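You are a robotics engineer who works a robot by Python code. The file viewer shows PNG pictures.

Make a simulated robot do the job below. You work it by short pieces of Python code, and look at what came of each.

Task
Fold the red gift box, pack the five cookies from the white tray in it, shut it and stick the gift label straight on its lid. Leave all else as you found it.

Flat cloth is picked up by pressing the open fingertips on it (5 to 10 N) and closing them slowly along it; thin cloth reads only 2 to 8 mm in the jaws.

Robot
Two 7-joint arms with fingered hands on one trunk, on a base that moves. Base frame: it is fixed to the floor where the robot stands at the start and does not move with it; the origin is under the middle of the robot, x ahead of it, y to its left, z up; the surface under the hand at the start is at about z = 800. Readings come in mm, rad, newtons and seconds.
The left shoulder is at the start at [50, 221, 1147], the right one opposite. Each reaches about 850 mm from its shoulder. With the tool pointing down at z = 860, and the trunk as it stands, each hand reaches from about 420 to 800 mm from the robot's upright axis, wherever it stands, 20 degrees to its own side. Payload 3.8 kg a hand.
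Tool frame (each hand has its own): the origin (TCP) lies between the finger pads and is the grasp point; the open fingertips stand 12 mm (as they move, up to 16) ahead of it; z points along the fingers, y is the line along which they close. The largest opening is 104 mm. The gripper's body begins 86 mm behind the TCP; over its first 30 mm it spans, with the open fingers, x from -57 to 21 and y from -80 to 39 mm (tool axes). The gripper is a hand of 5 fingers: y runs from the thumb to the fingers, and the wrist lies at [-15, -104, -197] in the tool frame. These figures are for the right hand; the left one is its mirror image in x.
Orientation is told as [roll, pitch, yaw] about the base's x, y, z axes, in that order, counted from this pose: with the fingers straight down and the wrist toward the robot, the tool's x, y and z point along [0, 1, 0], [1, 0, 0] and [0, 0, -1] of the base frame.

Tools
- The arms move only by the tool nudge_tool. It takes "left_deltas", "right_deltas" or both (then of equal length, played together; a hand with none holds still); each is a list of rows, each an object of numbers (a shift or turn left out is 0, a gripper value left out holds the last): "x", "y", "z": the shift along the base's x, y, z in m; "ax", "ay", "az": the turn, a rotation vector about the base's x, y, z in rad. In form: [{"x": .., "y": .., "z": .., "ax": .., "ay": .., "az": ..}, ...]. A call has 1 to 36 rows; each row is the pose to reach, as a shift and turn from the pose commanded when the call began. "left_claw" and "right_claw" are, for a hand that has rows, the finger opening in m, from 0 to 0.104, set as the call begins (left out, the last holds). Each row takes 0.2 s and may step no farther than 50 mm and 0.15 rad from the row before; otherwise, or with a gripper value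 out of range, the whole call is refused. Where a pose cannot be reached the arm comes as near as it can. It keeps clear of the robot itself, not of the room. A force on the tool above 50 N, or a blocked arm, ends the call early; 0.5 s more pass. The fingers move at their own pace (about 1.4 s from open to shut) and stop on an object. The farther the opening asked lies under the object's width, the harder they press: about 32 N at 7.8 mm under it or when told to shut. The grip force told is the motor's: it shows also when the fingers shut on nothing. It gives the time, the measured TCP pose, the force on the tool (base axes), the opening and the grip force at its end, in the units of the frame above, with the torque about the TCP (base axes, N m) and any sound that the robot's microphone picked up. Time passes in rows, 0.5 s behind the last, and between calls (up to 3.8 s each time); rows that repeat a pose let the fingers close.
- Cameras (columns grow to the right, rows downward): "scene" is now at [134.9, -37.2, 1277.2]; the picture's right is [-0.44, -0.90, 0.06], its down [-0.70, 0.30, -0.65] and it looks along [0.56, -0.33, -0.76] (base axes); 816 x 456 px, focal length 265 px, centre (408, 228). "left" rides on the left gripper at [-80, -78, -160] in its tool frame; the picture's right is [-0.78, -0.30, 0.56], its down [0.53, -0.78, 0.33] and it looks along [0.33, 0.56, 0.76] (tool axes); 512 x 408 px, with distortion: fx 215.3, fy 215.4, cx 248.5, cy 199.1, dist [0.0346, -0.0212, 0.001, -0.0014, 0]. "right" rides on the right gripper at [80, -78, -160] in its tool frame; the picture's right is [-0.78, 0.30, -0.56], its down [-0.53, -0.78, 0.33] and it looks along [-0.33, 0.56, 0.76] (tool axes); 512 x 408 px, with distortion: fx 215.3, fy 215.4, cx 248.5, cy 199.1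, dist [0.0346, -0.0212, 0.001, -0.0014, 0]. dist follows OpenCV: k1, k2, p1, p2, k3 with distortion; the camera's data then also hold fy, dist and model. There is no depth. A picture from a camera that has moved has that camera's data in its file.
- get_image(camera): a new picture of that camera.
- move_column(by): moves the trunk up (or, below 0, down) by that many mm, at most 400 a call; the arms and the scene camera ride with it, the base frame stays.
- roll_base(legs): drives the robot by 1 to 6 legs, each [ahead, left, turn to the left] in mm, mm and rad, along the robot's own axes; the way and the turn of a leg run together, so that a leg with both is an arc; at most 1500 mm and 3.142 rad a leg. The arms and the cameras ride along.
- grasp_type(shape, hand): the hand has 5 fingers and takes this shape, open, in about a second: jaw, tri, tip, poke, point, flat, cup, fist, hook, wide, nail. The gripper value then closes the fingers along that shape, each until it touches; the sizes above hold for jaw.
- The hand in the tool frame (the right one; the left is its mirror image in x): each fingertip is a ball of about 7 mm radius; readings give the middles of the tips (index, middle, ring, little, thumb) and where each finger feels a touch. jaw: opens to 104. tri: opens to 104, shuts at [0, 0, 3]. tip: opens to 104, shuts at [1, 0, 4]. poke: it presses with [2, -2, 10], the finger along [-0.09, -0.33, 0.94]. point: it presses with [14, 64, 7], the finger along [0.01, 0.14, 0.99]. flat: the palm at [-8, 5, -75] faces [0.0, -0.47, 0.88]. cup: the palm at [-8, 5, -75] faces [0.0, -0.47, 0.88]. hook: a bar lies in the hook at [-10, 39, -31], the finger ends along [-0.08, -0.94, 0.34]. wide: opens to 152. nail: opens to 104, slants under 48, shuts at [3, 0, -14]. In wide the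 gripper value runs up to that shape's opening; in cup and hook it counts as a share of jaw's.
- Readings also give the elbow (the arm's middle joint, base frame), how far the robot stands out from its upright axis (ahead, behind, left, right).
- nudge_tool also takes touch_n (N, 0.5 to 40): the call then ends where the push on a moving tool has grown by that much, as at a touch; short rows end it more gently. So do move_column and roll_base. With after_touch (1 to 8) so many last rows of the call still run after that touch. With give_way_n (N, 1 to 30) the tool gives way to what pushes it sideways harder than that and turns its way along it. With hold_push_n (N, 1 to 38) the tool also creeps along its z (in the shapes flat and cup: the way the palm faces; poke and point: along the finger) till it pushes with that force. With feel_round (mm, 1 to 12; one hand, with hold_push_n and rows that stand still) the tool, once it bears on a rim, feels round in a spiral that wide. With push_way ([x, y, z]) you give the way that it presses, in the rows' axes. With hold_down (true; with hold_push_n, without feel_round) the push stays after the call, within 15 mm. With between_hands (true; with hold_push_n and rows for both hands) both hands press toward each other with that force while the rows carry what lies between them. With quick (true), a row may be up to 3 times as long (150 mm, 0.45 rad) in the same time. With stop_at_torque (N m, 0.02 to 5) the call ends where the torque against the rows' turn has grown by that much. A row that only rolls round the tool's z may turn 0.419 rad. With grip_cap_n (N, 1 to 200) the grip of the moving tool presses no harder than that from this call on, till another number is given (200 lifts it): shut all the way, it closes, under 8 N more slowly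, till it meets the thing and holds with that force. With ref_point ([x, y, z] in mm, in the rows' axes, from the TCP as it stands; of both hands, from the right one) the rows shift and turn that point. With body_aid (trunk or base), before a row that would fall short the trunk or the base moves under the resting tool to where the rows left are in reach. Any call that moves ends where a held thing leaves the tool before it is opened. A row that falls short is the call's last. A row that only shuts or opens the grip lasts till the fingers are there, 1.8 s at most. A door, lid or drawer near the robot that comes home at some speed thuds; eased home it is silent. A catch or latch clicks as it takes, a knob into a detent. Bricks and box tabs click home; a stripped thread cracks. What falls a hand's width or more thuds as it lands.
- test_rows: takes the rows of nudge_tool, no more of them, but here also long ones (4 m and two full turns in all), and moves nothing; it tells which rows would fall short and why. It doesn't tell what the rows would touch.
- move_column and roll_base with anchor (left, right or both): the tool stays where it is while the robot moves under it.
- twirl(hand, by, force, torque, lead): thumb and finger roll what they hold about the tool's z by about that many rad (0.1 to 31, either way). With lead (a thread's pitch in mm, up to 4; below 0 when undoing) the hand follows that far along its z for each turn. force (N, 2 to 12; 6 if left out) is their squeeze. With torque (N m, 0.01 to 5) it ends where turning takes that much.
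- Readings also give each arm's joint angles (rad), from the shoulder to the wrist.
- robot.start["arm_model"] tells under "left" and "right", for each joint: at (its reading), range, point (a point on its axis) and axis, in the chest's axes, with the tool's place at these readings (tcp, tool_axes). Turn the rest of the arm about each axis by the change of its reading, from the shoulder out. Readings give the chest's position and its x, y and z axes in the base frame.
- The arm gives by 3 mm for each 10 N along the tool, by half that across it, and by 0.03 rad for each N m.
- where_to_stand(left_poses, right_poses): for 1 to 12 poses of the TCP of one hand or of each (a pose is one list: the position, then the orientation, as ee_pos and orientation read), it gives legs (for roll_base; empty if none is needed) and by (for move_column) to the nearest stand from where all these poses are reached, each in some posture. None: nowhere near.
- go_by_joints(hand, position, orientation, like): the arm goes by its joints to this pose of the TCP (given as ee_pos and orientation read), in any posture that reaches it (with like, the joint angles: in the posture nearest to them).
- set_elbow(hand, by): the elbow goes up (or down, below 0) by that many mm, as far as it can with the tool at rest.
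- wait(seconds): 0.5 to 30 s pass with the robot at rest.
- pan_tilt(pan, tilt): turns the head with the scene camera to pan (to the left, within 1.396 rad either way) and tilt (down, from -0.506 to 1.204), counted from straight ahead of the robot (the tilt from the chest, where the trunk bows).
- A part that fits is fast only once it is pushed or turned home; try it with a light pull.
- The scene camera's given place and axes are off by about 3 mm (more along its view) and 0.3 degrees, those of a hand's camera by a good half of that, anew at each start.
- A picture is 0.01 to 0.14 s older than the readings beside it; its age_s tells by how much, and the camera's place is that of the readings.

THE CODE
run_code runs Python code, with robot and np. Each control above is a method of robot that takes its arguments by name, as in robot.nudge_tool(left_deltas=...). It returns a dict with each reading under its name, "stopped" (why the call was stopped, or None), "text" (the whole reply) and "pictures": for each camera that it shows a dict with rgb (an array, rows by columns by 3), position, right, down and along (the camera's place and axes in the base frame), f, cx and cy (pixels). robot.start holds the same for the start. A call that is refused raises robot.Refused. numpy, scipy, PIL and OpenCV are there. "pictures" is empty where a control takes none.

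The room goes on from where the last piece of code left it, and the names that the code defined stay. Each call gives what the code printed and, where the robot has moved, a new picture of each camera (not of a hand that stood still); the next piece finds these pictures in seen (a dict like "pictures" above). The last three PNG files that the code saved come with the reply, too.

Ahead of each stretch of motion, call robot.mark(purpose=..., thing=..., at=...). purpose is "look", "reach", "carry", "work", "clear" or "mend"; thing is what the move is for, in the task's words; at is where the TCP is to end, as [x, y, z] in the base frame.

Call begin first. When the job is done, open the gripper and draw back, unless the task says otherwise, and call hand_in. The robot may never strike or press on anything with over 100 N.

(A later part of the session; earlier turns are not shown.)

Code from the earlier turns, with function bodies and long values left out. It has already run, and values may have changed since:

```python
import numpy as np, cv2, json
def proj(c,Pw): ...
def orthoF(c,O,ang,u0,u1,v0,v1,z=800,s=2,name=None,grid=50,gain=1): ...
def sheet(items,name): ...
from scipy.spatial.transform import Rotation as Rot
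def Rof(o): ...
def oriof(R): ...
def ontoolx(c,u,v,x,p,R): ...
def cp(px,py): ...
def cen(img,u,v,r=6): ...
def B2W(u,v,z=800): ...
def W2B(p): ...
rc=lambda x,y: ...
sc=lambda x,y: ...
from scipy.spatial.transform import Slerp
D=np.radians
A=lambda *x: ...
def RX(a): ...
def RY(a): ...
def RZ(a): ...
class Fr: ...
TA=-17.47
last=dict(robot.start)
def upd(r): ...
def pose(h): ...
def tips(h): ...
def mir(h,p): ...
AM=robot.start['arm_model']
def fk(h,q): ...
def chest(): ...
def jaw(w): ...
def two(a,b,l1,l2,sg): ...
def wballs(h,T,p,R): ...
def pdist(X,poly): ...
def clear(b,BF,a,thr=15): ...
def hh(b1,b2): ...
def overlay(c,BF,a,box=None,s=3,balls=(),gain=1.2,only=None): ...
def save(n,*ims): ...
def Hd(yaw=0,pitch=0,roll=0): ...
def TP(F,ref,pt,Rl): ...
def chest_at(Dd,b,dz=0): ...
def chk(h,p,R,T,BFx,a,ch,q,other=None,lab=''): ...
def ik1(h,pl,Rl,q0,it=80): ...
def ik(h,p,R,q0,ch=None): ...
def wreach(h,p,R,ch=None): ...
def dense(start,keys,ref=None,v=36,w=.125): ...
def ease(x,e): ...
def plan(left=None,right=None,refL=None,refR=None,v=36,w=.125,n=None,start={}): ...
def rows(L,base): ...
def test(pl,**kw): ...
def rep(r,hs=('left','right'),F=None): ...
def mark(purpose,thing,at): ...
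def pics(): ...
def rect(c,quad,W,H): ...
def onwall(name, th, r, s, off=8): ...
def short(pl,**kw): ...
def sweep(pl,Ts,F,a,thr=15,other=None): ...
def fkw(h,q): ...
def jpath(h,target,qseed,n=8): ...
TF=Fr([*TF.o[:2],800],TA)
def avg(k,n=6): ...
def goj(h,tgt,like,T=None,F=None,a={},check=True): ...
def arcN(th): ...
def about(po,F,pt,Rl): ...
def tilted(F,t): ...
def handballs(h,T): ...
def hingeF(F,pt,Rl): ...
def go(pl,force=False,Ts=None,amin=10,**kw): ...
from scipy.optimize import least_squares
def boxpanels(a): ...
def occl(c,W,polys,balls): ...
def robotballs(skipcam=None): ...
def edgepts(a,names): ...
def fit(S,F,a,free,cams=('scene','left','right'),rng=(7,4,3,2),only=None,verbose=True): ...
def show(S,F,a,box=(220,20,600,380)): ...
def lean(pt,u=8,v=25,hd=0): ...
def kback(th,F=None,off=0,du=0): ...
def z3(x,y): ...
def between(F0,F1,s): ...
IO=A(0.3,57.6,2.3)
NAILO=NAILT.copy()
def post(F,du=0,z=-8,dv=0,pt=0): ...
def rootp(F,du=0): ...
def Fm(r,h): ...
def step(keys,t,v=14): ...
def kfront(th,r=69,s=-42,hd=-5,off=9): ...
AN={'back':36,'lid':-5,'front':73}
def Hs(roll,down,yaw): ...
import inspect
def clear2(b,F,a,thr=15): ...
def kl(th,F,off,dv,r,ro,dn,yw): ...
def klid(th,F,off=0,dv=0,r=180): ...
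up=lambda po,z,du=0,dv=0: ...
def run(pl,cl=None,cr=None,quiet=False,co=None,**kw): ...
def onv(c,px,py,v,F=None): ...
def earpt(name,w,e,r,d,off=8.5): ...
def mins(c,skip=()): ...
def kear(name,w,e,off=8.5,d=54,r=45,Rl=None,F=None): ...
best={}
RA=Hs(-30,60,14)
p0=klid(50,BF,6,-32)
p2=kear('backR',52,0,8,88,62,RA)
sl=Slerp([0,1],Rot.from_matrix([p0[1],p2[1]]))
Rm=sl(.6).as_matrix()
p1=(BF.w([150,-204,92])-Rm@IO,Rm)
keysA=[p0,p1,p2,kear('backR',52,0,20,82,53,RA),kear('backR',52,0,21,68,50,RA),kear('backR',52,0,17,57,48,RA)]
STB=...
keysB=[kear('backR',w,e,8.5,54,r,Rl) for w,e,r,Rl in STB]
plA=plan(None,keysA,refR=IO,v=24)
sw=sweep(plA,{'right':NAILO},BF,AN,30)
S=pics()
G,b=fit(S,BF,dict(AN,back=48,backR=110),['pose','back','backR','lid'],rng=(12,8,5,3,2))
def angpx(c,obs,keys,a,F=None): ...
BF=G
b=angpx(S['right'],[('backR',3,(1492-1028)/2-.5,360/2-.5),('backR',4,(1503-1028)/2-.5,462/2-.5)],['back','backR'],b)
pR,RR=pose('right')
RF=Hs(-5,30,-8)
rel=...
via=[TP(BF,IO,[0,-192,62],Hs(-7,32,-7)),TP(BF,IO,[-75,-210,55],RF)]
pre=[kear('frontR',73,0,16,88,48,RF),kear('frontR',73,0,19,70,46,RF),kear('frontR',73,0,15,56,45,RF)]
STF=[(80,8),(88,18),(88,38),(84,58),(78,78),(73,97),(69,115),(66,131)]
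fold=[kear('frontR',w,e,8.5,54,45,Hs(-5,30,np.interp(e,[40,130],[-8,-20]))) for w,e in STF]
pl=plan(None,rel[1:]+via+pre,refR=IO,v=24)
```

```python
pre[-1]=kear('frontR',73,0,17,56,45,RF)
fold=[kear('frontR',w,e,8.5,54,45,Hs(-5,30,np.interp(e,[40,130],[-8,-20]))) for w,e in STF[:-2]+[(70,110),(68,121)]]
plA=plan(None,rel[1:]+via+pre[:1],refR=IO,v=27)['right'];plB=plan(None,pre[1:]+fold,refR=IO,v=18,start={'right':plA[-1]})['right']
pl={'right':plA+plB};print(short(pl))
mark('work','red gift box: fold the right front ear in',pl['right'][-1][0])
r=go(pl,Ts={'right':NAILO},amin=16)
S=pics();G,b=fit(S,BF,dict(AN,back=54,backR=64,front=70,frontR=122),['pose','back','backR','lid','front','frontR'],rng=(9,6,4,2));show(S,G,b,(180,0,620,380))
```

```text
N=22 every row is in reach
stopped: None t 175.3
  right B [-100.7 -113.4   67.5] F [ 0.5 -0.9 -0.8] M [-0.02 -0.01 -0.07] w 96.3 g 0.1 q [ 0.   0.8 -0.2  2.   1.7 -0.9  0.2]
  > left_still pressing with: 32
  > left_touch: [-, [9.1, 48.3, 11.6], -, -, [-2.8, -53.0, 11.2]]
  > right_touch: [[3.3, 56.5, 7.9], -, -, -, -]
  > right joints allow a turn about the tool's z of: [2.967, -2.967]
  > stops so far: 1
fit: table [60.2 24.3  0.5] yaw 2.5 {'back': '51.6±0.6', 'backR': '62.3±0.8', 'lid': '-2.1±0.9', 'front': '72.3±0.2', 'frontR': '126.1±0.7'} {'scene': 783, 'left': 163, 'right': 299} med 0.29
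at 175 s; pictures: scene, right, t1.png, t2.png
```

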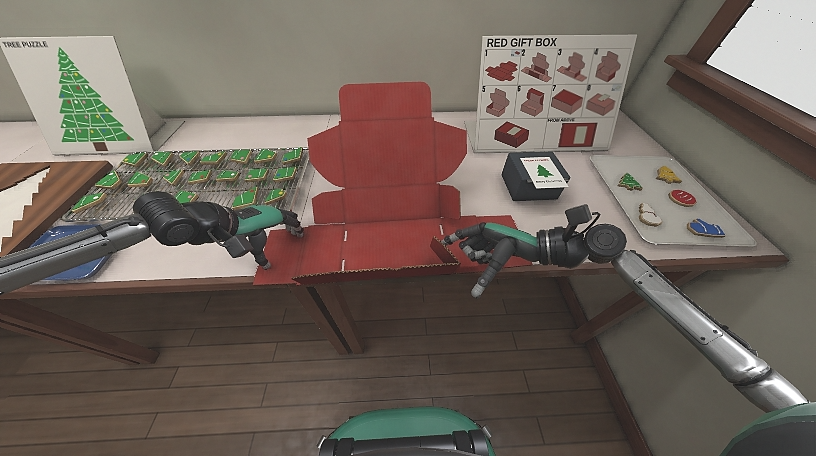

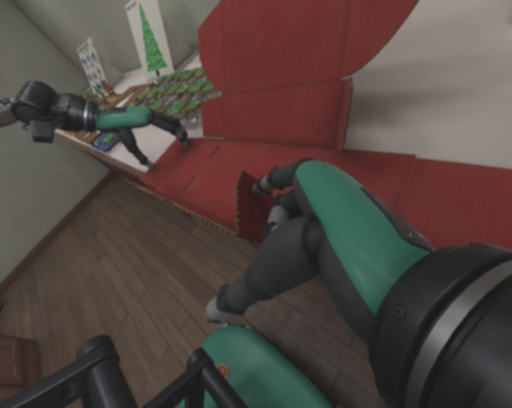

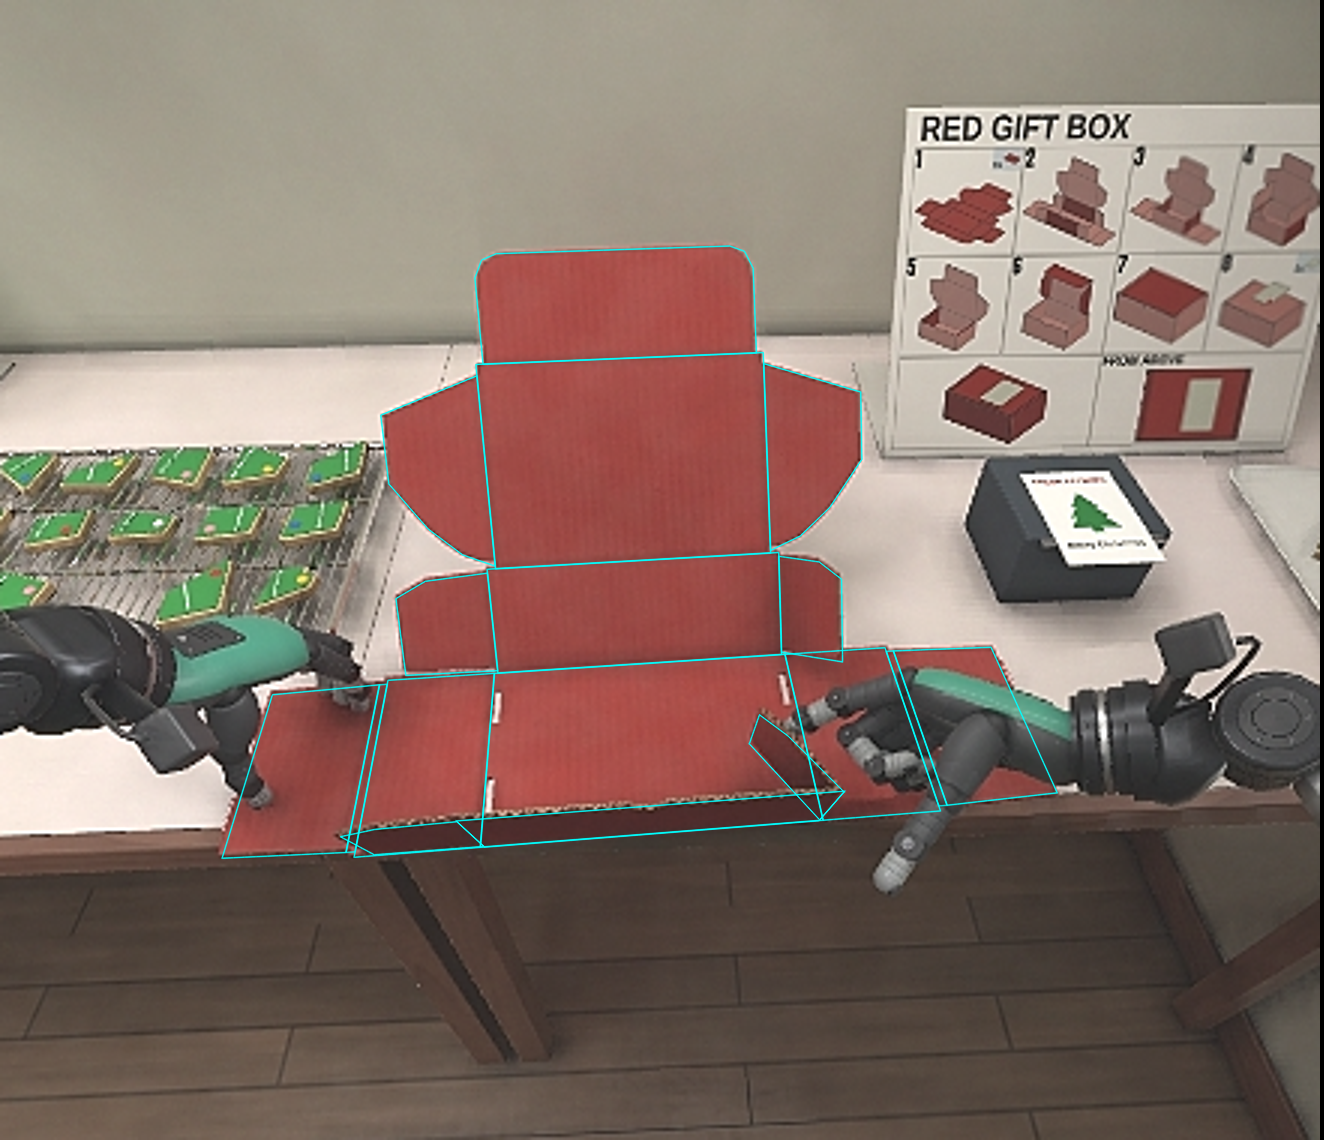

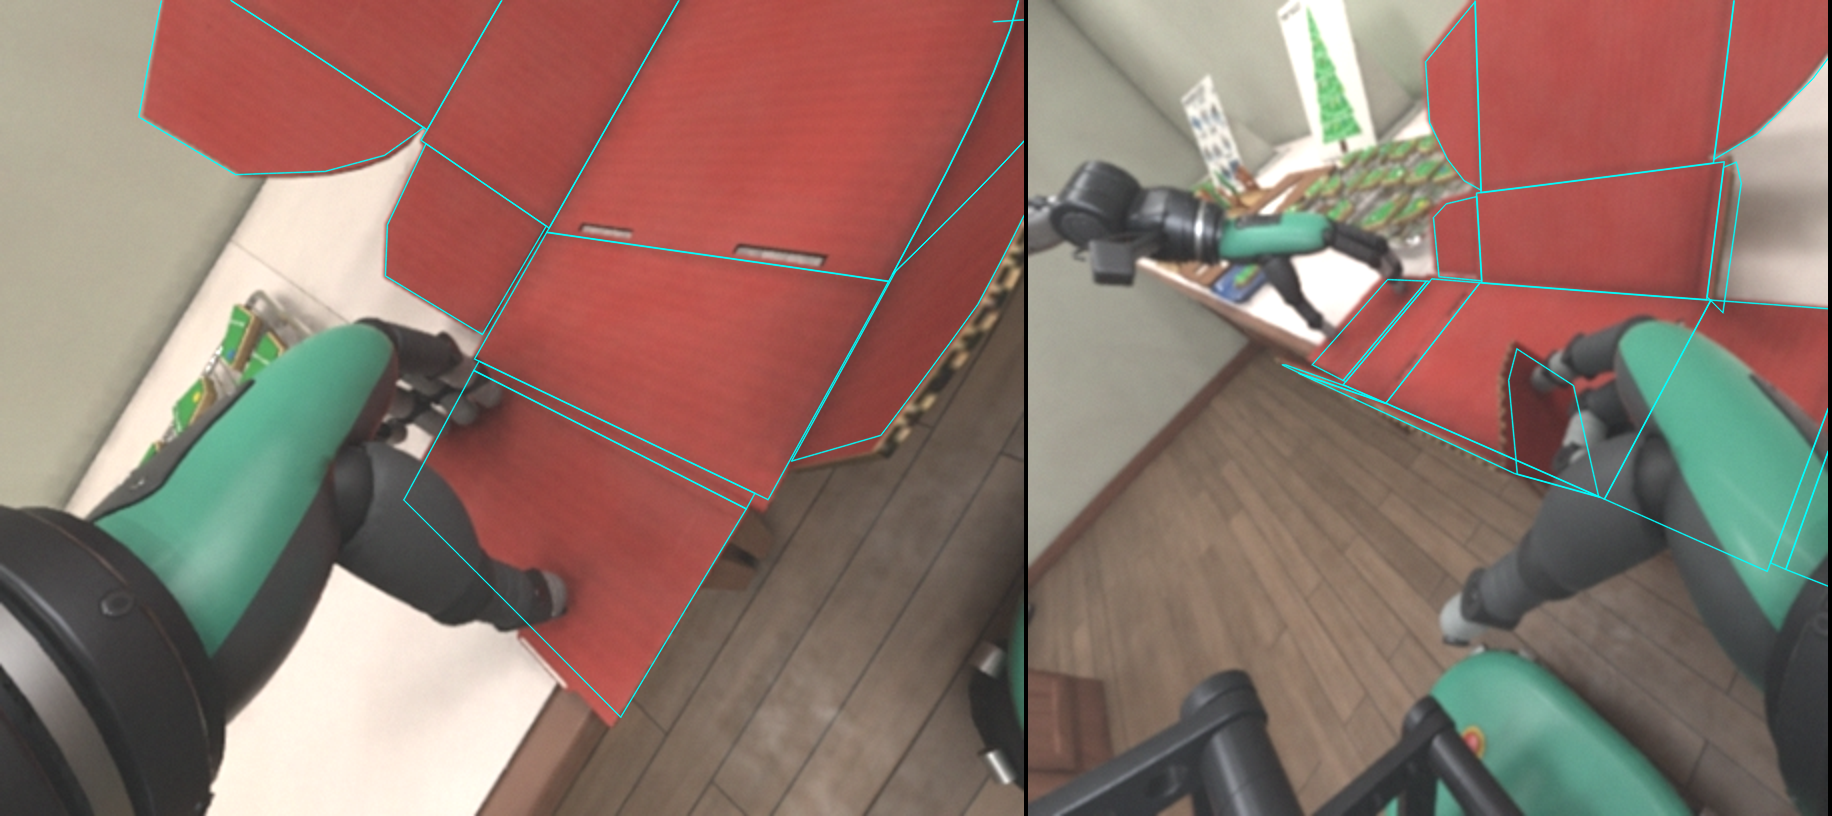

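```python
AN.update(back=51.5,lid=-2,backR=62,front=72.5,frontR=66,dustR=3)
BF=Fr(TF.w([59.7,25,.5]),TA+2.3)
B3=Fr(TF.w([42,25,.5]),TA-.3)
print(np.array(AM['right']['range']).round(2).tolist())
def sidept(side,ph,ps,r,u,off=8.5):
    sv=1 if side=='L' else -1;dr=lambda a:A(0,sv*np.cos(D(a)),np.sin(D(a)));o=A(u,sv*117.6,1)
    if r<=83.5: return o+r*dr(ph)+off*dr(ph-90)
    return o+83.5*dr(ph)+6*dr(ph+ps/2)+(r-89.5)*dr(ph+ps)+off*dr(ph+ps-90)
def tryk(h,seq,T,F,q,thr=14):
    for lab,po,a in seq:
        q,e1,e2,pts=ik(h,*po,q);rg=np.array(AM[h]['range'])
        print(lab,q.round(1),'e',round(e1),round(e2,2),'mg',np.minimum(q-rg[:,0],rg[:,1]-q).min().round(2),'wr',round(wreach(h,*po)),'elb',TF.l(pts[3]).round(-1),clear2(wballs(h,T,*po),F,a,thr))
    return q
q=np.array(last['right_joint angles'])
aa=lambda ph,ps=0,**k:dict(AN,sideR=ph,inR=ps,frontR=max(66,min(ph,95)),backR=max(62,min(ph,95)),**k)
seq=[('lift0',TP(B3,IO,sidept('R',0,0,68,-63,14),Hs(0,0,25)),aa(0)),('lift20',TP(B3,IO,sidept('R',20,0,68,-63),Hs(0,5,25)),aa(20)),('lift45',TP(B3,IO,sidept('R',45,0,70,-60),Hs(10,10,22)),aa(45))]
q1=tryk('right',seq,NAILO,B3,q)
JI=lambda w:jaw(w)[0]
for hd in (90,75,60):
  seq=[(f'h{hd} {ph},{ps}',TP(B3,JI(w),sidept('R',ph,ps,145,-12),Hd(hd,pt)),aa(ph,ps)) for ph,ps,pt,w in [(75,0,60,80),(92,0,55,80),(92,45,48,80),(92,90,33,72)]]
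  tryk('right',seq,jaw(76),B3,q1,8)
  tryk('right',[('end',TP(B3,JI(14),sidept('R',90,180,138,-12),Hd(hd,0)),aa(90,180))],jaw(14),B3,q1,3)
```

```text
[[-1.15, 2.97], [-0.4, 2.57], [-2.57, 2.57], [0.03, 2.51], [-2.86, 2.86], [-2.01, 2.01], [-3.0, 3.0]]
lift0 [-0.6  0.   0.2  1.9  2.2 -0.7 -0.6] e 0 0.0 mg 0.44 wr 409 elb [-540. -220.  120.] {'sideR:i1': 11, 'sideR:i2': 4, 'ridgeR:i1': 9, 'ridgeR:i2': 3, 'inR:i1': 5, 'inR:i2': 3}
lift20 [-0.7  0.1  0.2  2.1  2.  -0.6 -0.4] e 0 0.0 mg 0.43 wr 365 elb [-560. -240.  130.] {'sideR:i1': 12, 'sideR:i2': 0, 'ridgeR:i1': 10, 'ridgeR:i2': 3, 'inR:i1': 7, 'inR:i2': 3}
lift45 [-0.6  0.1  0.2  2.1  2.  -0.7 -0.6] e 0 0.0 mg 0.42 wr 363 elb [-560. -230.  120.] {'sideR:i2': 0, 'ridgeR:i2': 7, 'inR:i2': 10}
h90 75,0 [ 0.4  0.4  0.1  1.3  2.1 -1.7 -1.5] e 0 0.0 mg 0.3 wr 525 elb [-270. -320.  110.] {'inR:i2': 1, 'inR:m2': 1, 'inR:r2': 3}
h90 92,0 [ 0.4  0.4 -0.   1.5  2.  -1.6 -1.4] e 0 0.0 mg 0.41 wr 499 elb [-280. -320.  110.] {'inR:i2': 1, 'inR:m2': 0, 'inR:r2': 3}
h90 92,45 [ 0.4  0.4 -0.1  1.6  1.9 -1.5 -1.3] e 0 0.0 mg 0.52 wr 481 elb [-280. -320.  110.] {'inR:i2': 0, 'inR:m2': -1, 'inR:r2': 3}
h90 92,90 [ 0.5  0.5 -0.2  1.7  1.7 -1.4 -1.2] e 0 0.0 mg 0.59 wr 463 elb [-270. -330.  120.] {'sideR:t2': 5, 'inR:i2': 1, 'inR:m2': 1, 'inR:r2': 4}
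end [ 0.7  0.6 -0.6  1.8  1.4 -1.5 -0.9] e 0 0.0 mg 0.55 wr 442 elb [-220. -360.  160.] {'inR:i2': 0, 'inR:m2': 0, 'inR:r2': 1, 'inR:l2': 2}
h75 75,0 [ 0.2  0.4  0.2  1.6  2.  -1.5 -1.4] e 0 0.0 mg 0.54 wr 473 elb [-340. -320.   90.] {'inR:i2': 1, 'inR:m2': 5}
h75 92,0 [ 0.2  0.4  0.1  1.7  1.9 -1.4 -1.3] e 0 0.0 mg 0.65 wr 444 elb [-340. -310.   90.] {'inR:i2': 1, 'inR:m2': 5}
h75 92,45 [ 0.2  0.4  0.   1.8  1.8 -1.3 -1.2] e 0 0.0 mg 0.67 wr 423 elb [-340. -320.   90.] {'inR:i2': 0, 'inR:m2': 2}
h75 92,90 [ 0.2  0.5 -0.1  1.9  1.6 -1.2 -1. ] e 0 0.0 mg 0.6 wr 408 elb [-320. -340.  100.] {'frontR:t2': 7, 'sideR:t2': 4, 'inR:i2': 1, 'inR:m2': 0, 'inR:r2': 4}
end [ 0.6  0.7 -0.6  1.9  1.3 -1.3 -0.6] e 0 0.0 mg 0.62 wr 412 elb [-250. -380.  160.] {'backR:r2': 0, 'backR:l2': -7, 'sideR:m2': 2, 'sideR:r2': -2, 'sideR:l2': -4, 'ridgeR:l2': 3, 'inR:i2': 0, 'inR:m2': -4, 'inR:r2': -8, 'inR:l2': -7}
h60 75,0 [-0.1  0.3  0.3  1.9  2.  -1.2 -1.4] e 0 0.0 mg 0.66 wr 419 elb [-400. -290.   80.] {'inR:i2': 1}
h60 92,0 [-0.1  0.3  0.2  2.   1.8 -1.1 -1.3] e 0 0.0 mg 0.52 wr 388 elb [-400. -300.   80.] {'inR:i2': 1}
h60 92,45 [-0.1  0.3  0.1  2.1  1.6 -1.  -1.1] e 0 0.0 mg 0.44 wr 367 elb [-400. -300.   80.] {'inR:i2': 0, 'inR:m2': 5}
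h60 92,90 [ 0.   0.5 -0.1  2.1  1.3 -1.  -0.8] e 0 0.0 mg 0.39 wr 354 elb [-370. -330.   90.] {'frontR:t2': 0, 'sideR:t2': -2, 'inR:i2': 1, 'inR:m2': 0, 'inR:r2': 4}
end [ 0.5  0.8 -0.6  2.   1.1 -1.2 -0.3] e 0 0.0 mg 0.5 wr 383 elb [-260. -390.  160.] {'backR:r2': -5, 'backR:l1': -1, 'backR:l2': -5, 'sideR:m2': -2, 'sideR:r2': -7, 'sideR:l1': -4, 'sideR:l2': -9, 'ridgeR:r1': 2, 'ridgeR:l1': -9, 'ridgeR:l2': -9, 'inR:i2': 0, 'inR:m2': -8, 'inR:r1': 2, 'inR:r2': -9, 'inR:l1': -9, 'inR:l2': -9}
at 175 s; pictures: none, as the robot has not moved
```

```python
pL,RL=pose('left');coL=A(0,0,-18)
RP=Hd(-86.3)
def Lroot(F,du=0,z=16.5,v=12): return TP(F,mir('left',jaw(80)[4]),[-72+du,v+47,z-3.3],RP)
tg=Lroot(BF,12,23)
sl=Slerp([0,1],Rot.from_matrix([RL,tg[1]]))
kL=[(pL+BF.R@A(-2,-6,20),RL),(BF.w([-12,150,48]),sl(.5).as_matrix()),(BF.w([-40,50,40]),sl(.92).as_matrix()),tg]
LL=plan(kL,None,v=27)['left'];LL=[(pL+coL,RL)]*2+[(pL+coL*.3,RL)]+LL
RW=Hs(0,0,15)
wait=TP(B3,IO,[-98,-190,-16],RW)
kR=[kear('frontR',71,100,10,54,45,Hs(-5,30,-16)),kear('frontR',72,70,13,58,45,Hs(-5,29,-12)),TP(BF,IO,[-70,-180,48],Hs(-4,26,-6)),TP(BF,IO,[-118,-195,28],Hs(-2,14,6)),wait]
RRr=plan(None,kR,refR=IO,n=len(LL))['right']
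pl={'left':LL,'right':RRr};print(short({'right':RRr}),short({'left':LL[3:]}))
print(sweep({'left':LL[3:],'right':RRr[3:]},{'left':jaw(80),'right':NAILO},BF,AN,14))
print(clear2(wballs('left',jaw(80),*Lroot(BF)),BF,AN,10))
```

```text
N=15 every row is in reach N=12 every row is in reach
{'l:inL': (14, 'm2', 0), 'l:rack': (7, 'r2', 0), 'r:frontR': (14, 'i2', 0), 'hands': (151, 'i2', 'i2', 11), 'l:base': (9, 'm2', 11), 'l:front': (14, 't2', 11), 'l:table': (11, 'm2', 11)}
{'base:i2': 3, 'base:m2': 2, 'base:r2': 6, 'base:t2': 3, 'front:i1': 9, 'front:i2': 0, 'front:t2': 0, 'table:m2': 5}
at 177 s; pictures: scene, right
```

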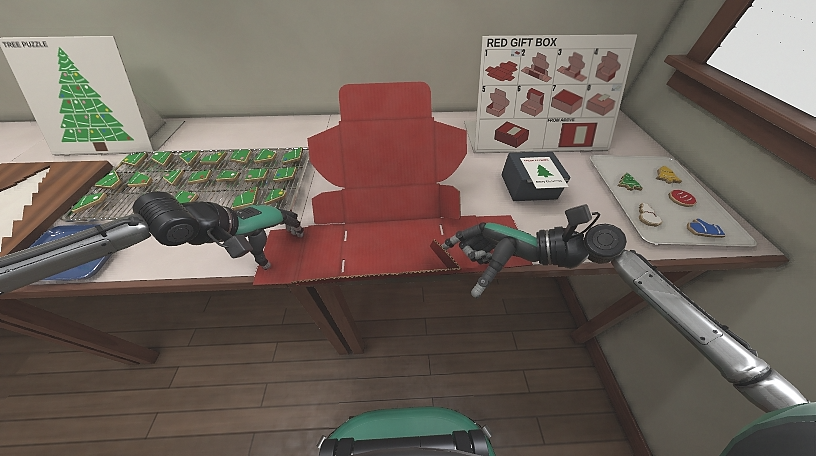

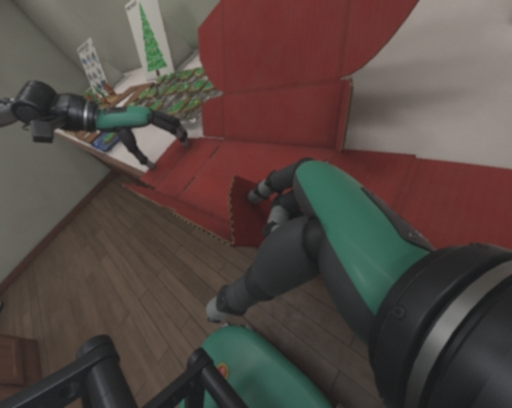

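```python
mark('reach','red gift box: front wall, to draw the blank to the table edge',LL[-1][0])
r=run(pl,cl=80,co={'left':coL})
print(tips('right')[[0,4]],tips('left'))
S=pics();G,b=fit(S,BF,AN,['pose','back','backR','lid','front','frontR'],rng=(9,6,4,2));show(S,G,b,(180,0,620,380))
```

```text
stopped: None t 181.5
  left B [-60.4  13.8  20.5] F [ 0.2 -1.1 -0.2] M [0.   0.03 0.02] w 78.5 g 0.1 q [ 1.2  0.7 -1.4  1.9  1.4 -1.  -0.4]
  right B [-179.4 -169.7  -13.9] F [-0.1 -0.8 -0.3] M [-0.01 -0.    0.02] w 93.8 g 0.0 q [-0.6  0.2  0.2  1.9  2.3 -0.9 -0.6]
  > left joints allow a turn about the tool's z of: [2.793, -2.967]
  > right joints allow a turn about the tool's z of: [3.665, -2.618]
  > stops so far: 1
  off left [-3.5  2.7 -1.4] 1.5
  off right [ 0.5 -0.3  2.4] 0.3
[[ -0.1  58.4   2.8]
 [  0.9 -60.5   1.6]] [[ -5.7  47.4   4.2]
 [ 10.7  47.7   4. ]
 [ 27.3  48.6   0. ]
 [ 41.8  47.4 -14.7]
 [ -0.2 -47.6   3.1]]
fit: table [64.2 27.1  0.5] yaw 2.16 {'back': '58.6±0.6', 'backR': '60.8±0.6', 'lid': '-11.1±0.8', 'front': '62.5±0.2', 'frontR': '67.9±0.4'} {'scene': 695, 'left': 147, 'right': 255} med 0.51
at 182 s; pictures: scene, right, left, t1.png, t2.png
```

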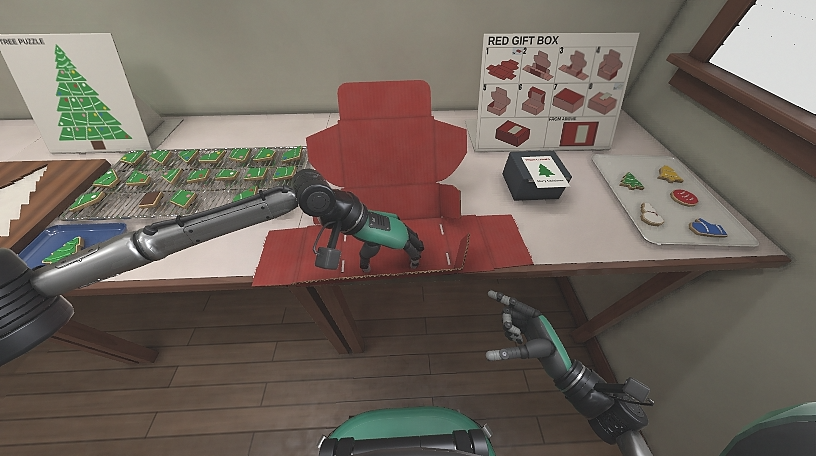

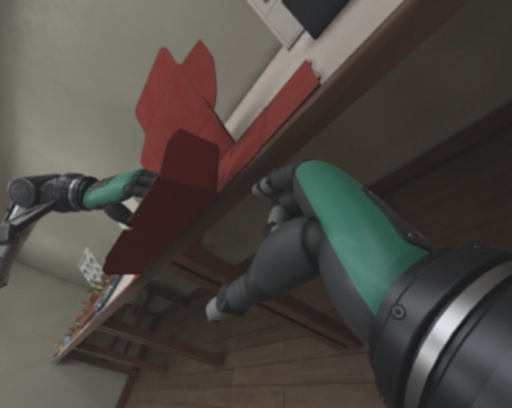

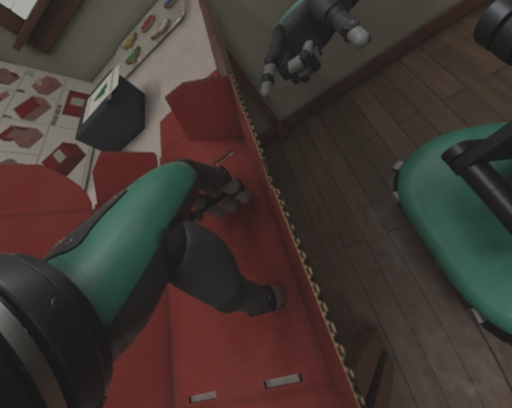

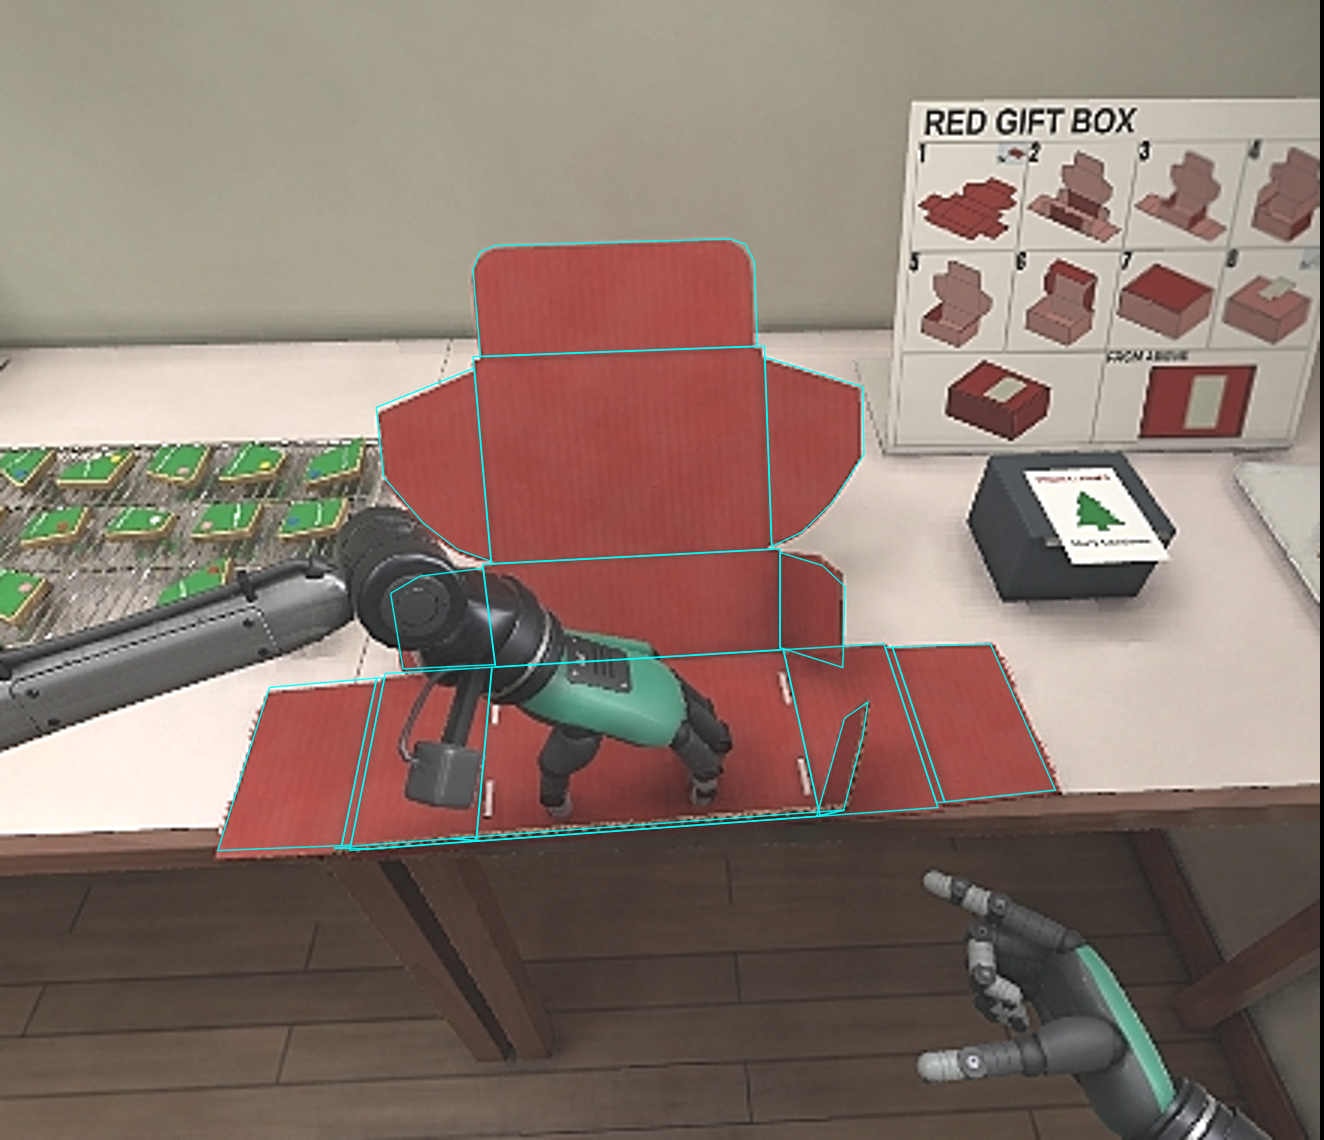

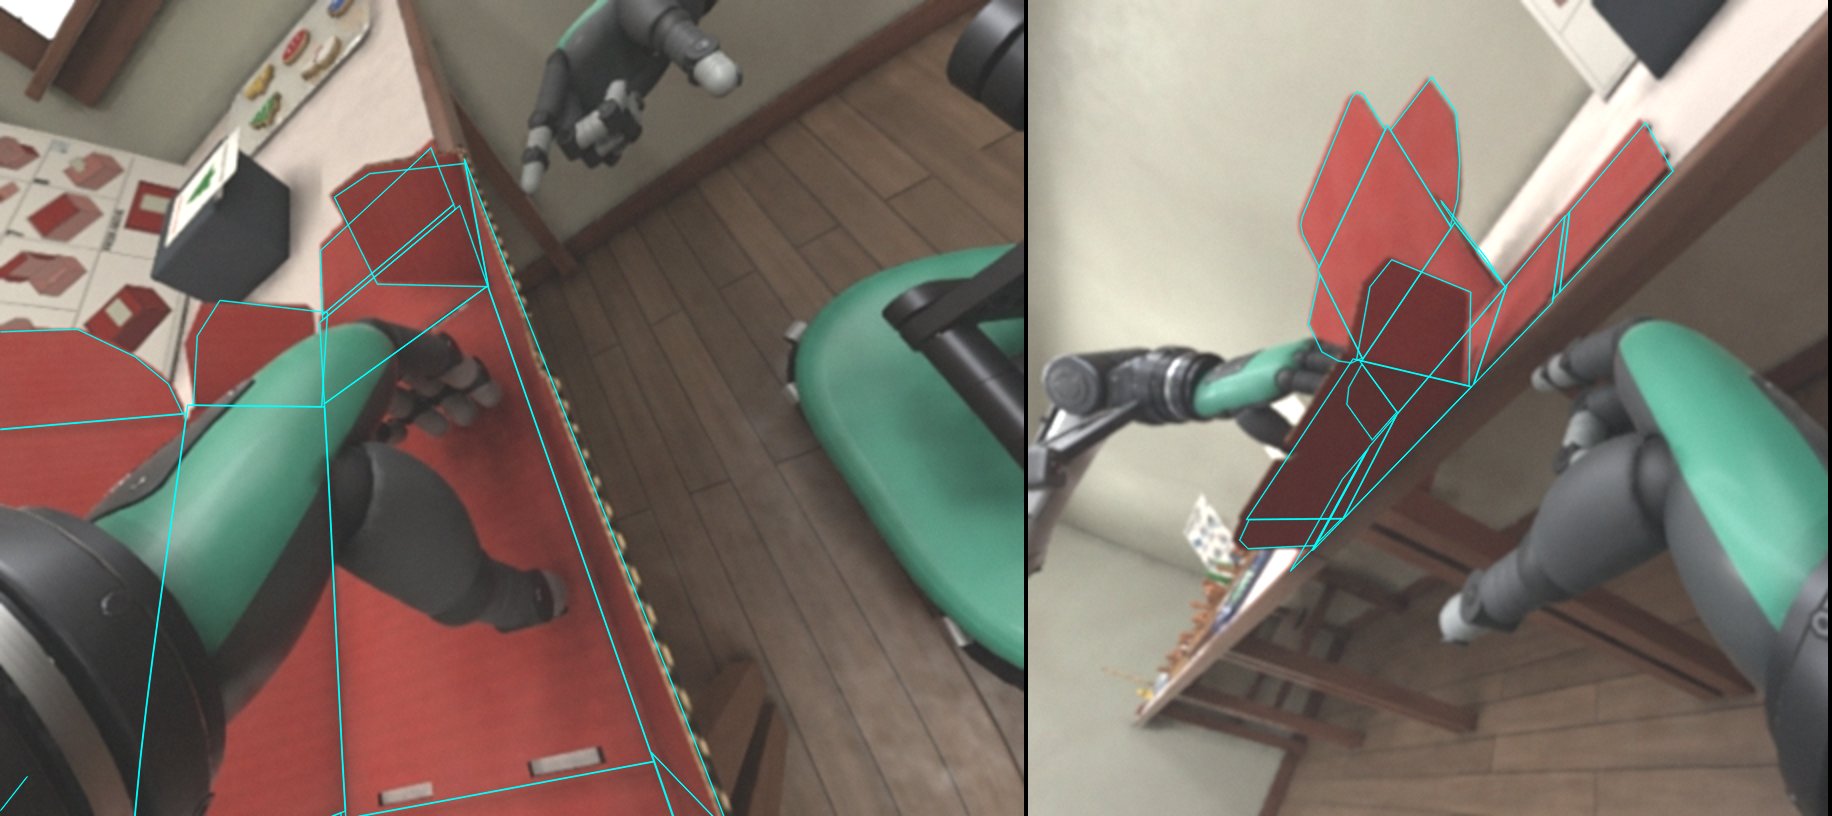

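```python
src=inspect.getsource(fit)
src=src.replace("&~occl(c,W,polys,rb[k]);idx=","&~occl(c,W,polys,rb[k])&(np.abs((NN*d).sum(1))>.16*np.linalg.norm(d,axis=1));idx=")
src=src.replace("polys=[G.w(p) for p in boxpanels(b).values()];M={}","polys=[G.w(p) for p in boxpanels(b).values()];M={};nrm={n:(lambda z:z/np.linalg.norm(z))(np.cross(p[1]-p[0],p[2]-p[1])) for n,p in zip(boxpanels(b),polys)};NN=np.array([nrm[n[0]] for n in names])")
FITSRC=src;exec(src)
G,b=fit(S,BF,AN,['pose','back','backR','lid','front','frontR'],rng=(7,5,3,2))
G,b=fit(S,BF,dict(AN,front=68),['pose','back','backR','lid','front','frontR'],rng=(7,5,3,2))
save('t2.png',overlay(S['left'],G,b,(100,0,400,408),3,gain=1.7),overlay(S['right'],G,b,(80,20,340,300),4,gain=1.7))
```

```text
fit: table [60.3 25.6  0.5] yaw 2.64 {'back': '54.9±0.6', 'backR': '61.6±0.8', 'lid': '-6.1±0.8', 'front': '65.9±0.4', 'frontR': '69.7±0.4'} {'scene': 555, 'left': 137, 'right': 200} med 0.35
fit: table [60.2 25.8  0.5] yaw 2.63 {'back': '54.8±0.6', 'backR': '61.3±0.8', 'lid': '-5.9±0.8', 'front': '65.9±0.4', 'frontR': '69.5±0.4'} {'scene': 554, 'left': 135, 'right': 199} med 0.36
at 182 s; pictures: t2.png
```

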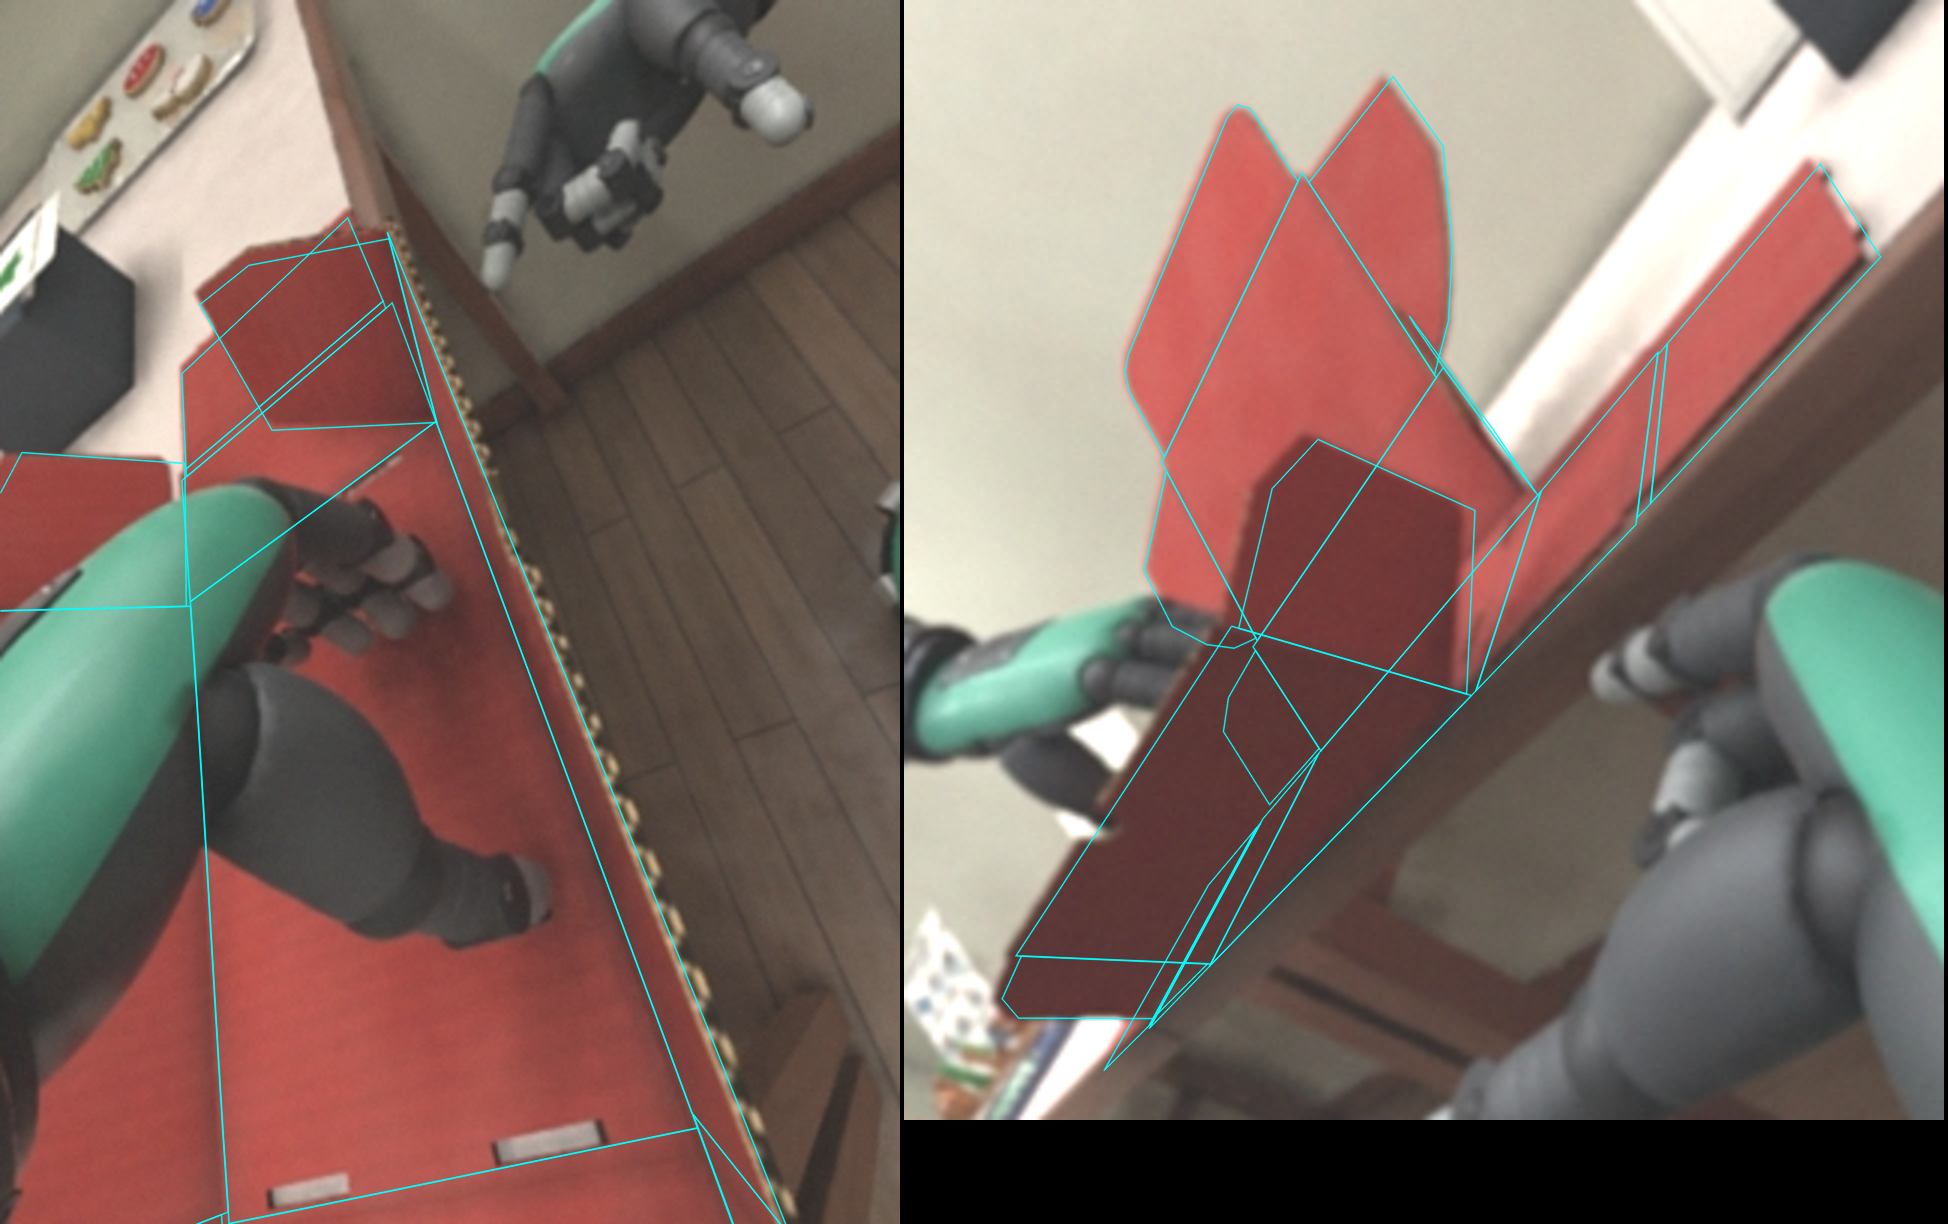

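```python
BF=Fr(TF.w([60,25.4,.5]),TA+2.45);AN.update(back=53,lid=-3,backR=62,front=66,frontR=68)
k1=Lroot(BF,0,16.5,10);k2=Lroot(B3,-2,16.5,10);k3=Lroot(B3,12,19,14)
pl=plan([k1,k2],None,v=8);pl['left']+=[k2]
HB=TP(B3,[0,0,0],[-2,52,18],Hd(-86))
pl['left']+=plan([k3,HB],None,v=22,start={'left':k2})['left']
print(short(pl))
mark('work','red gift box: draw the blank to the table edge',HB[0])
r=go(pl)
S=pics();G,b=fit(S,B3,AN,['pose','back','backR','lid','front','frontR'],rng=(9,6,4,2));show(S,G,b,(180,0,620,380))
```

```text
N=11 every row is in reach
stopped: None t 186.3
  left B [-17.6  51.9  18.5] F [-0.7 -0.3  0.1] M [0.01 0.   0.01] w 78.0 g 0.1 q [ 1.2  0.8 -1.3  1.7  1.6 -1.  -0.7]
  > left joints allow a turn about the tool's z of: [2.443, -3.316]
  > stops so far: 1
fit: table [44.  26.5  0.5] yaw 0.93 {'back': '55.9±0.5', 'backR': '61.9±0.8', 'lid': '-6.8±0.7', 'front': '63.3±0.2', 'frontR': '70.2±0.5'} {'scene': 585, 'left': 243, 'right': 194} med 0.3
at 186 s; pictures: scene, left, t1.png, t2.png
```

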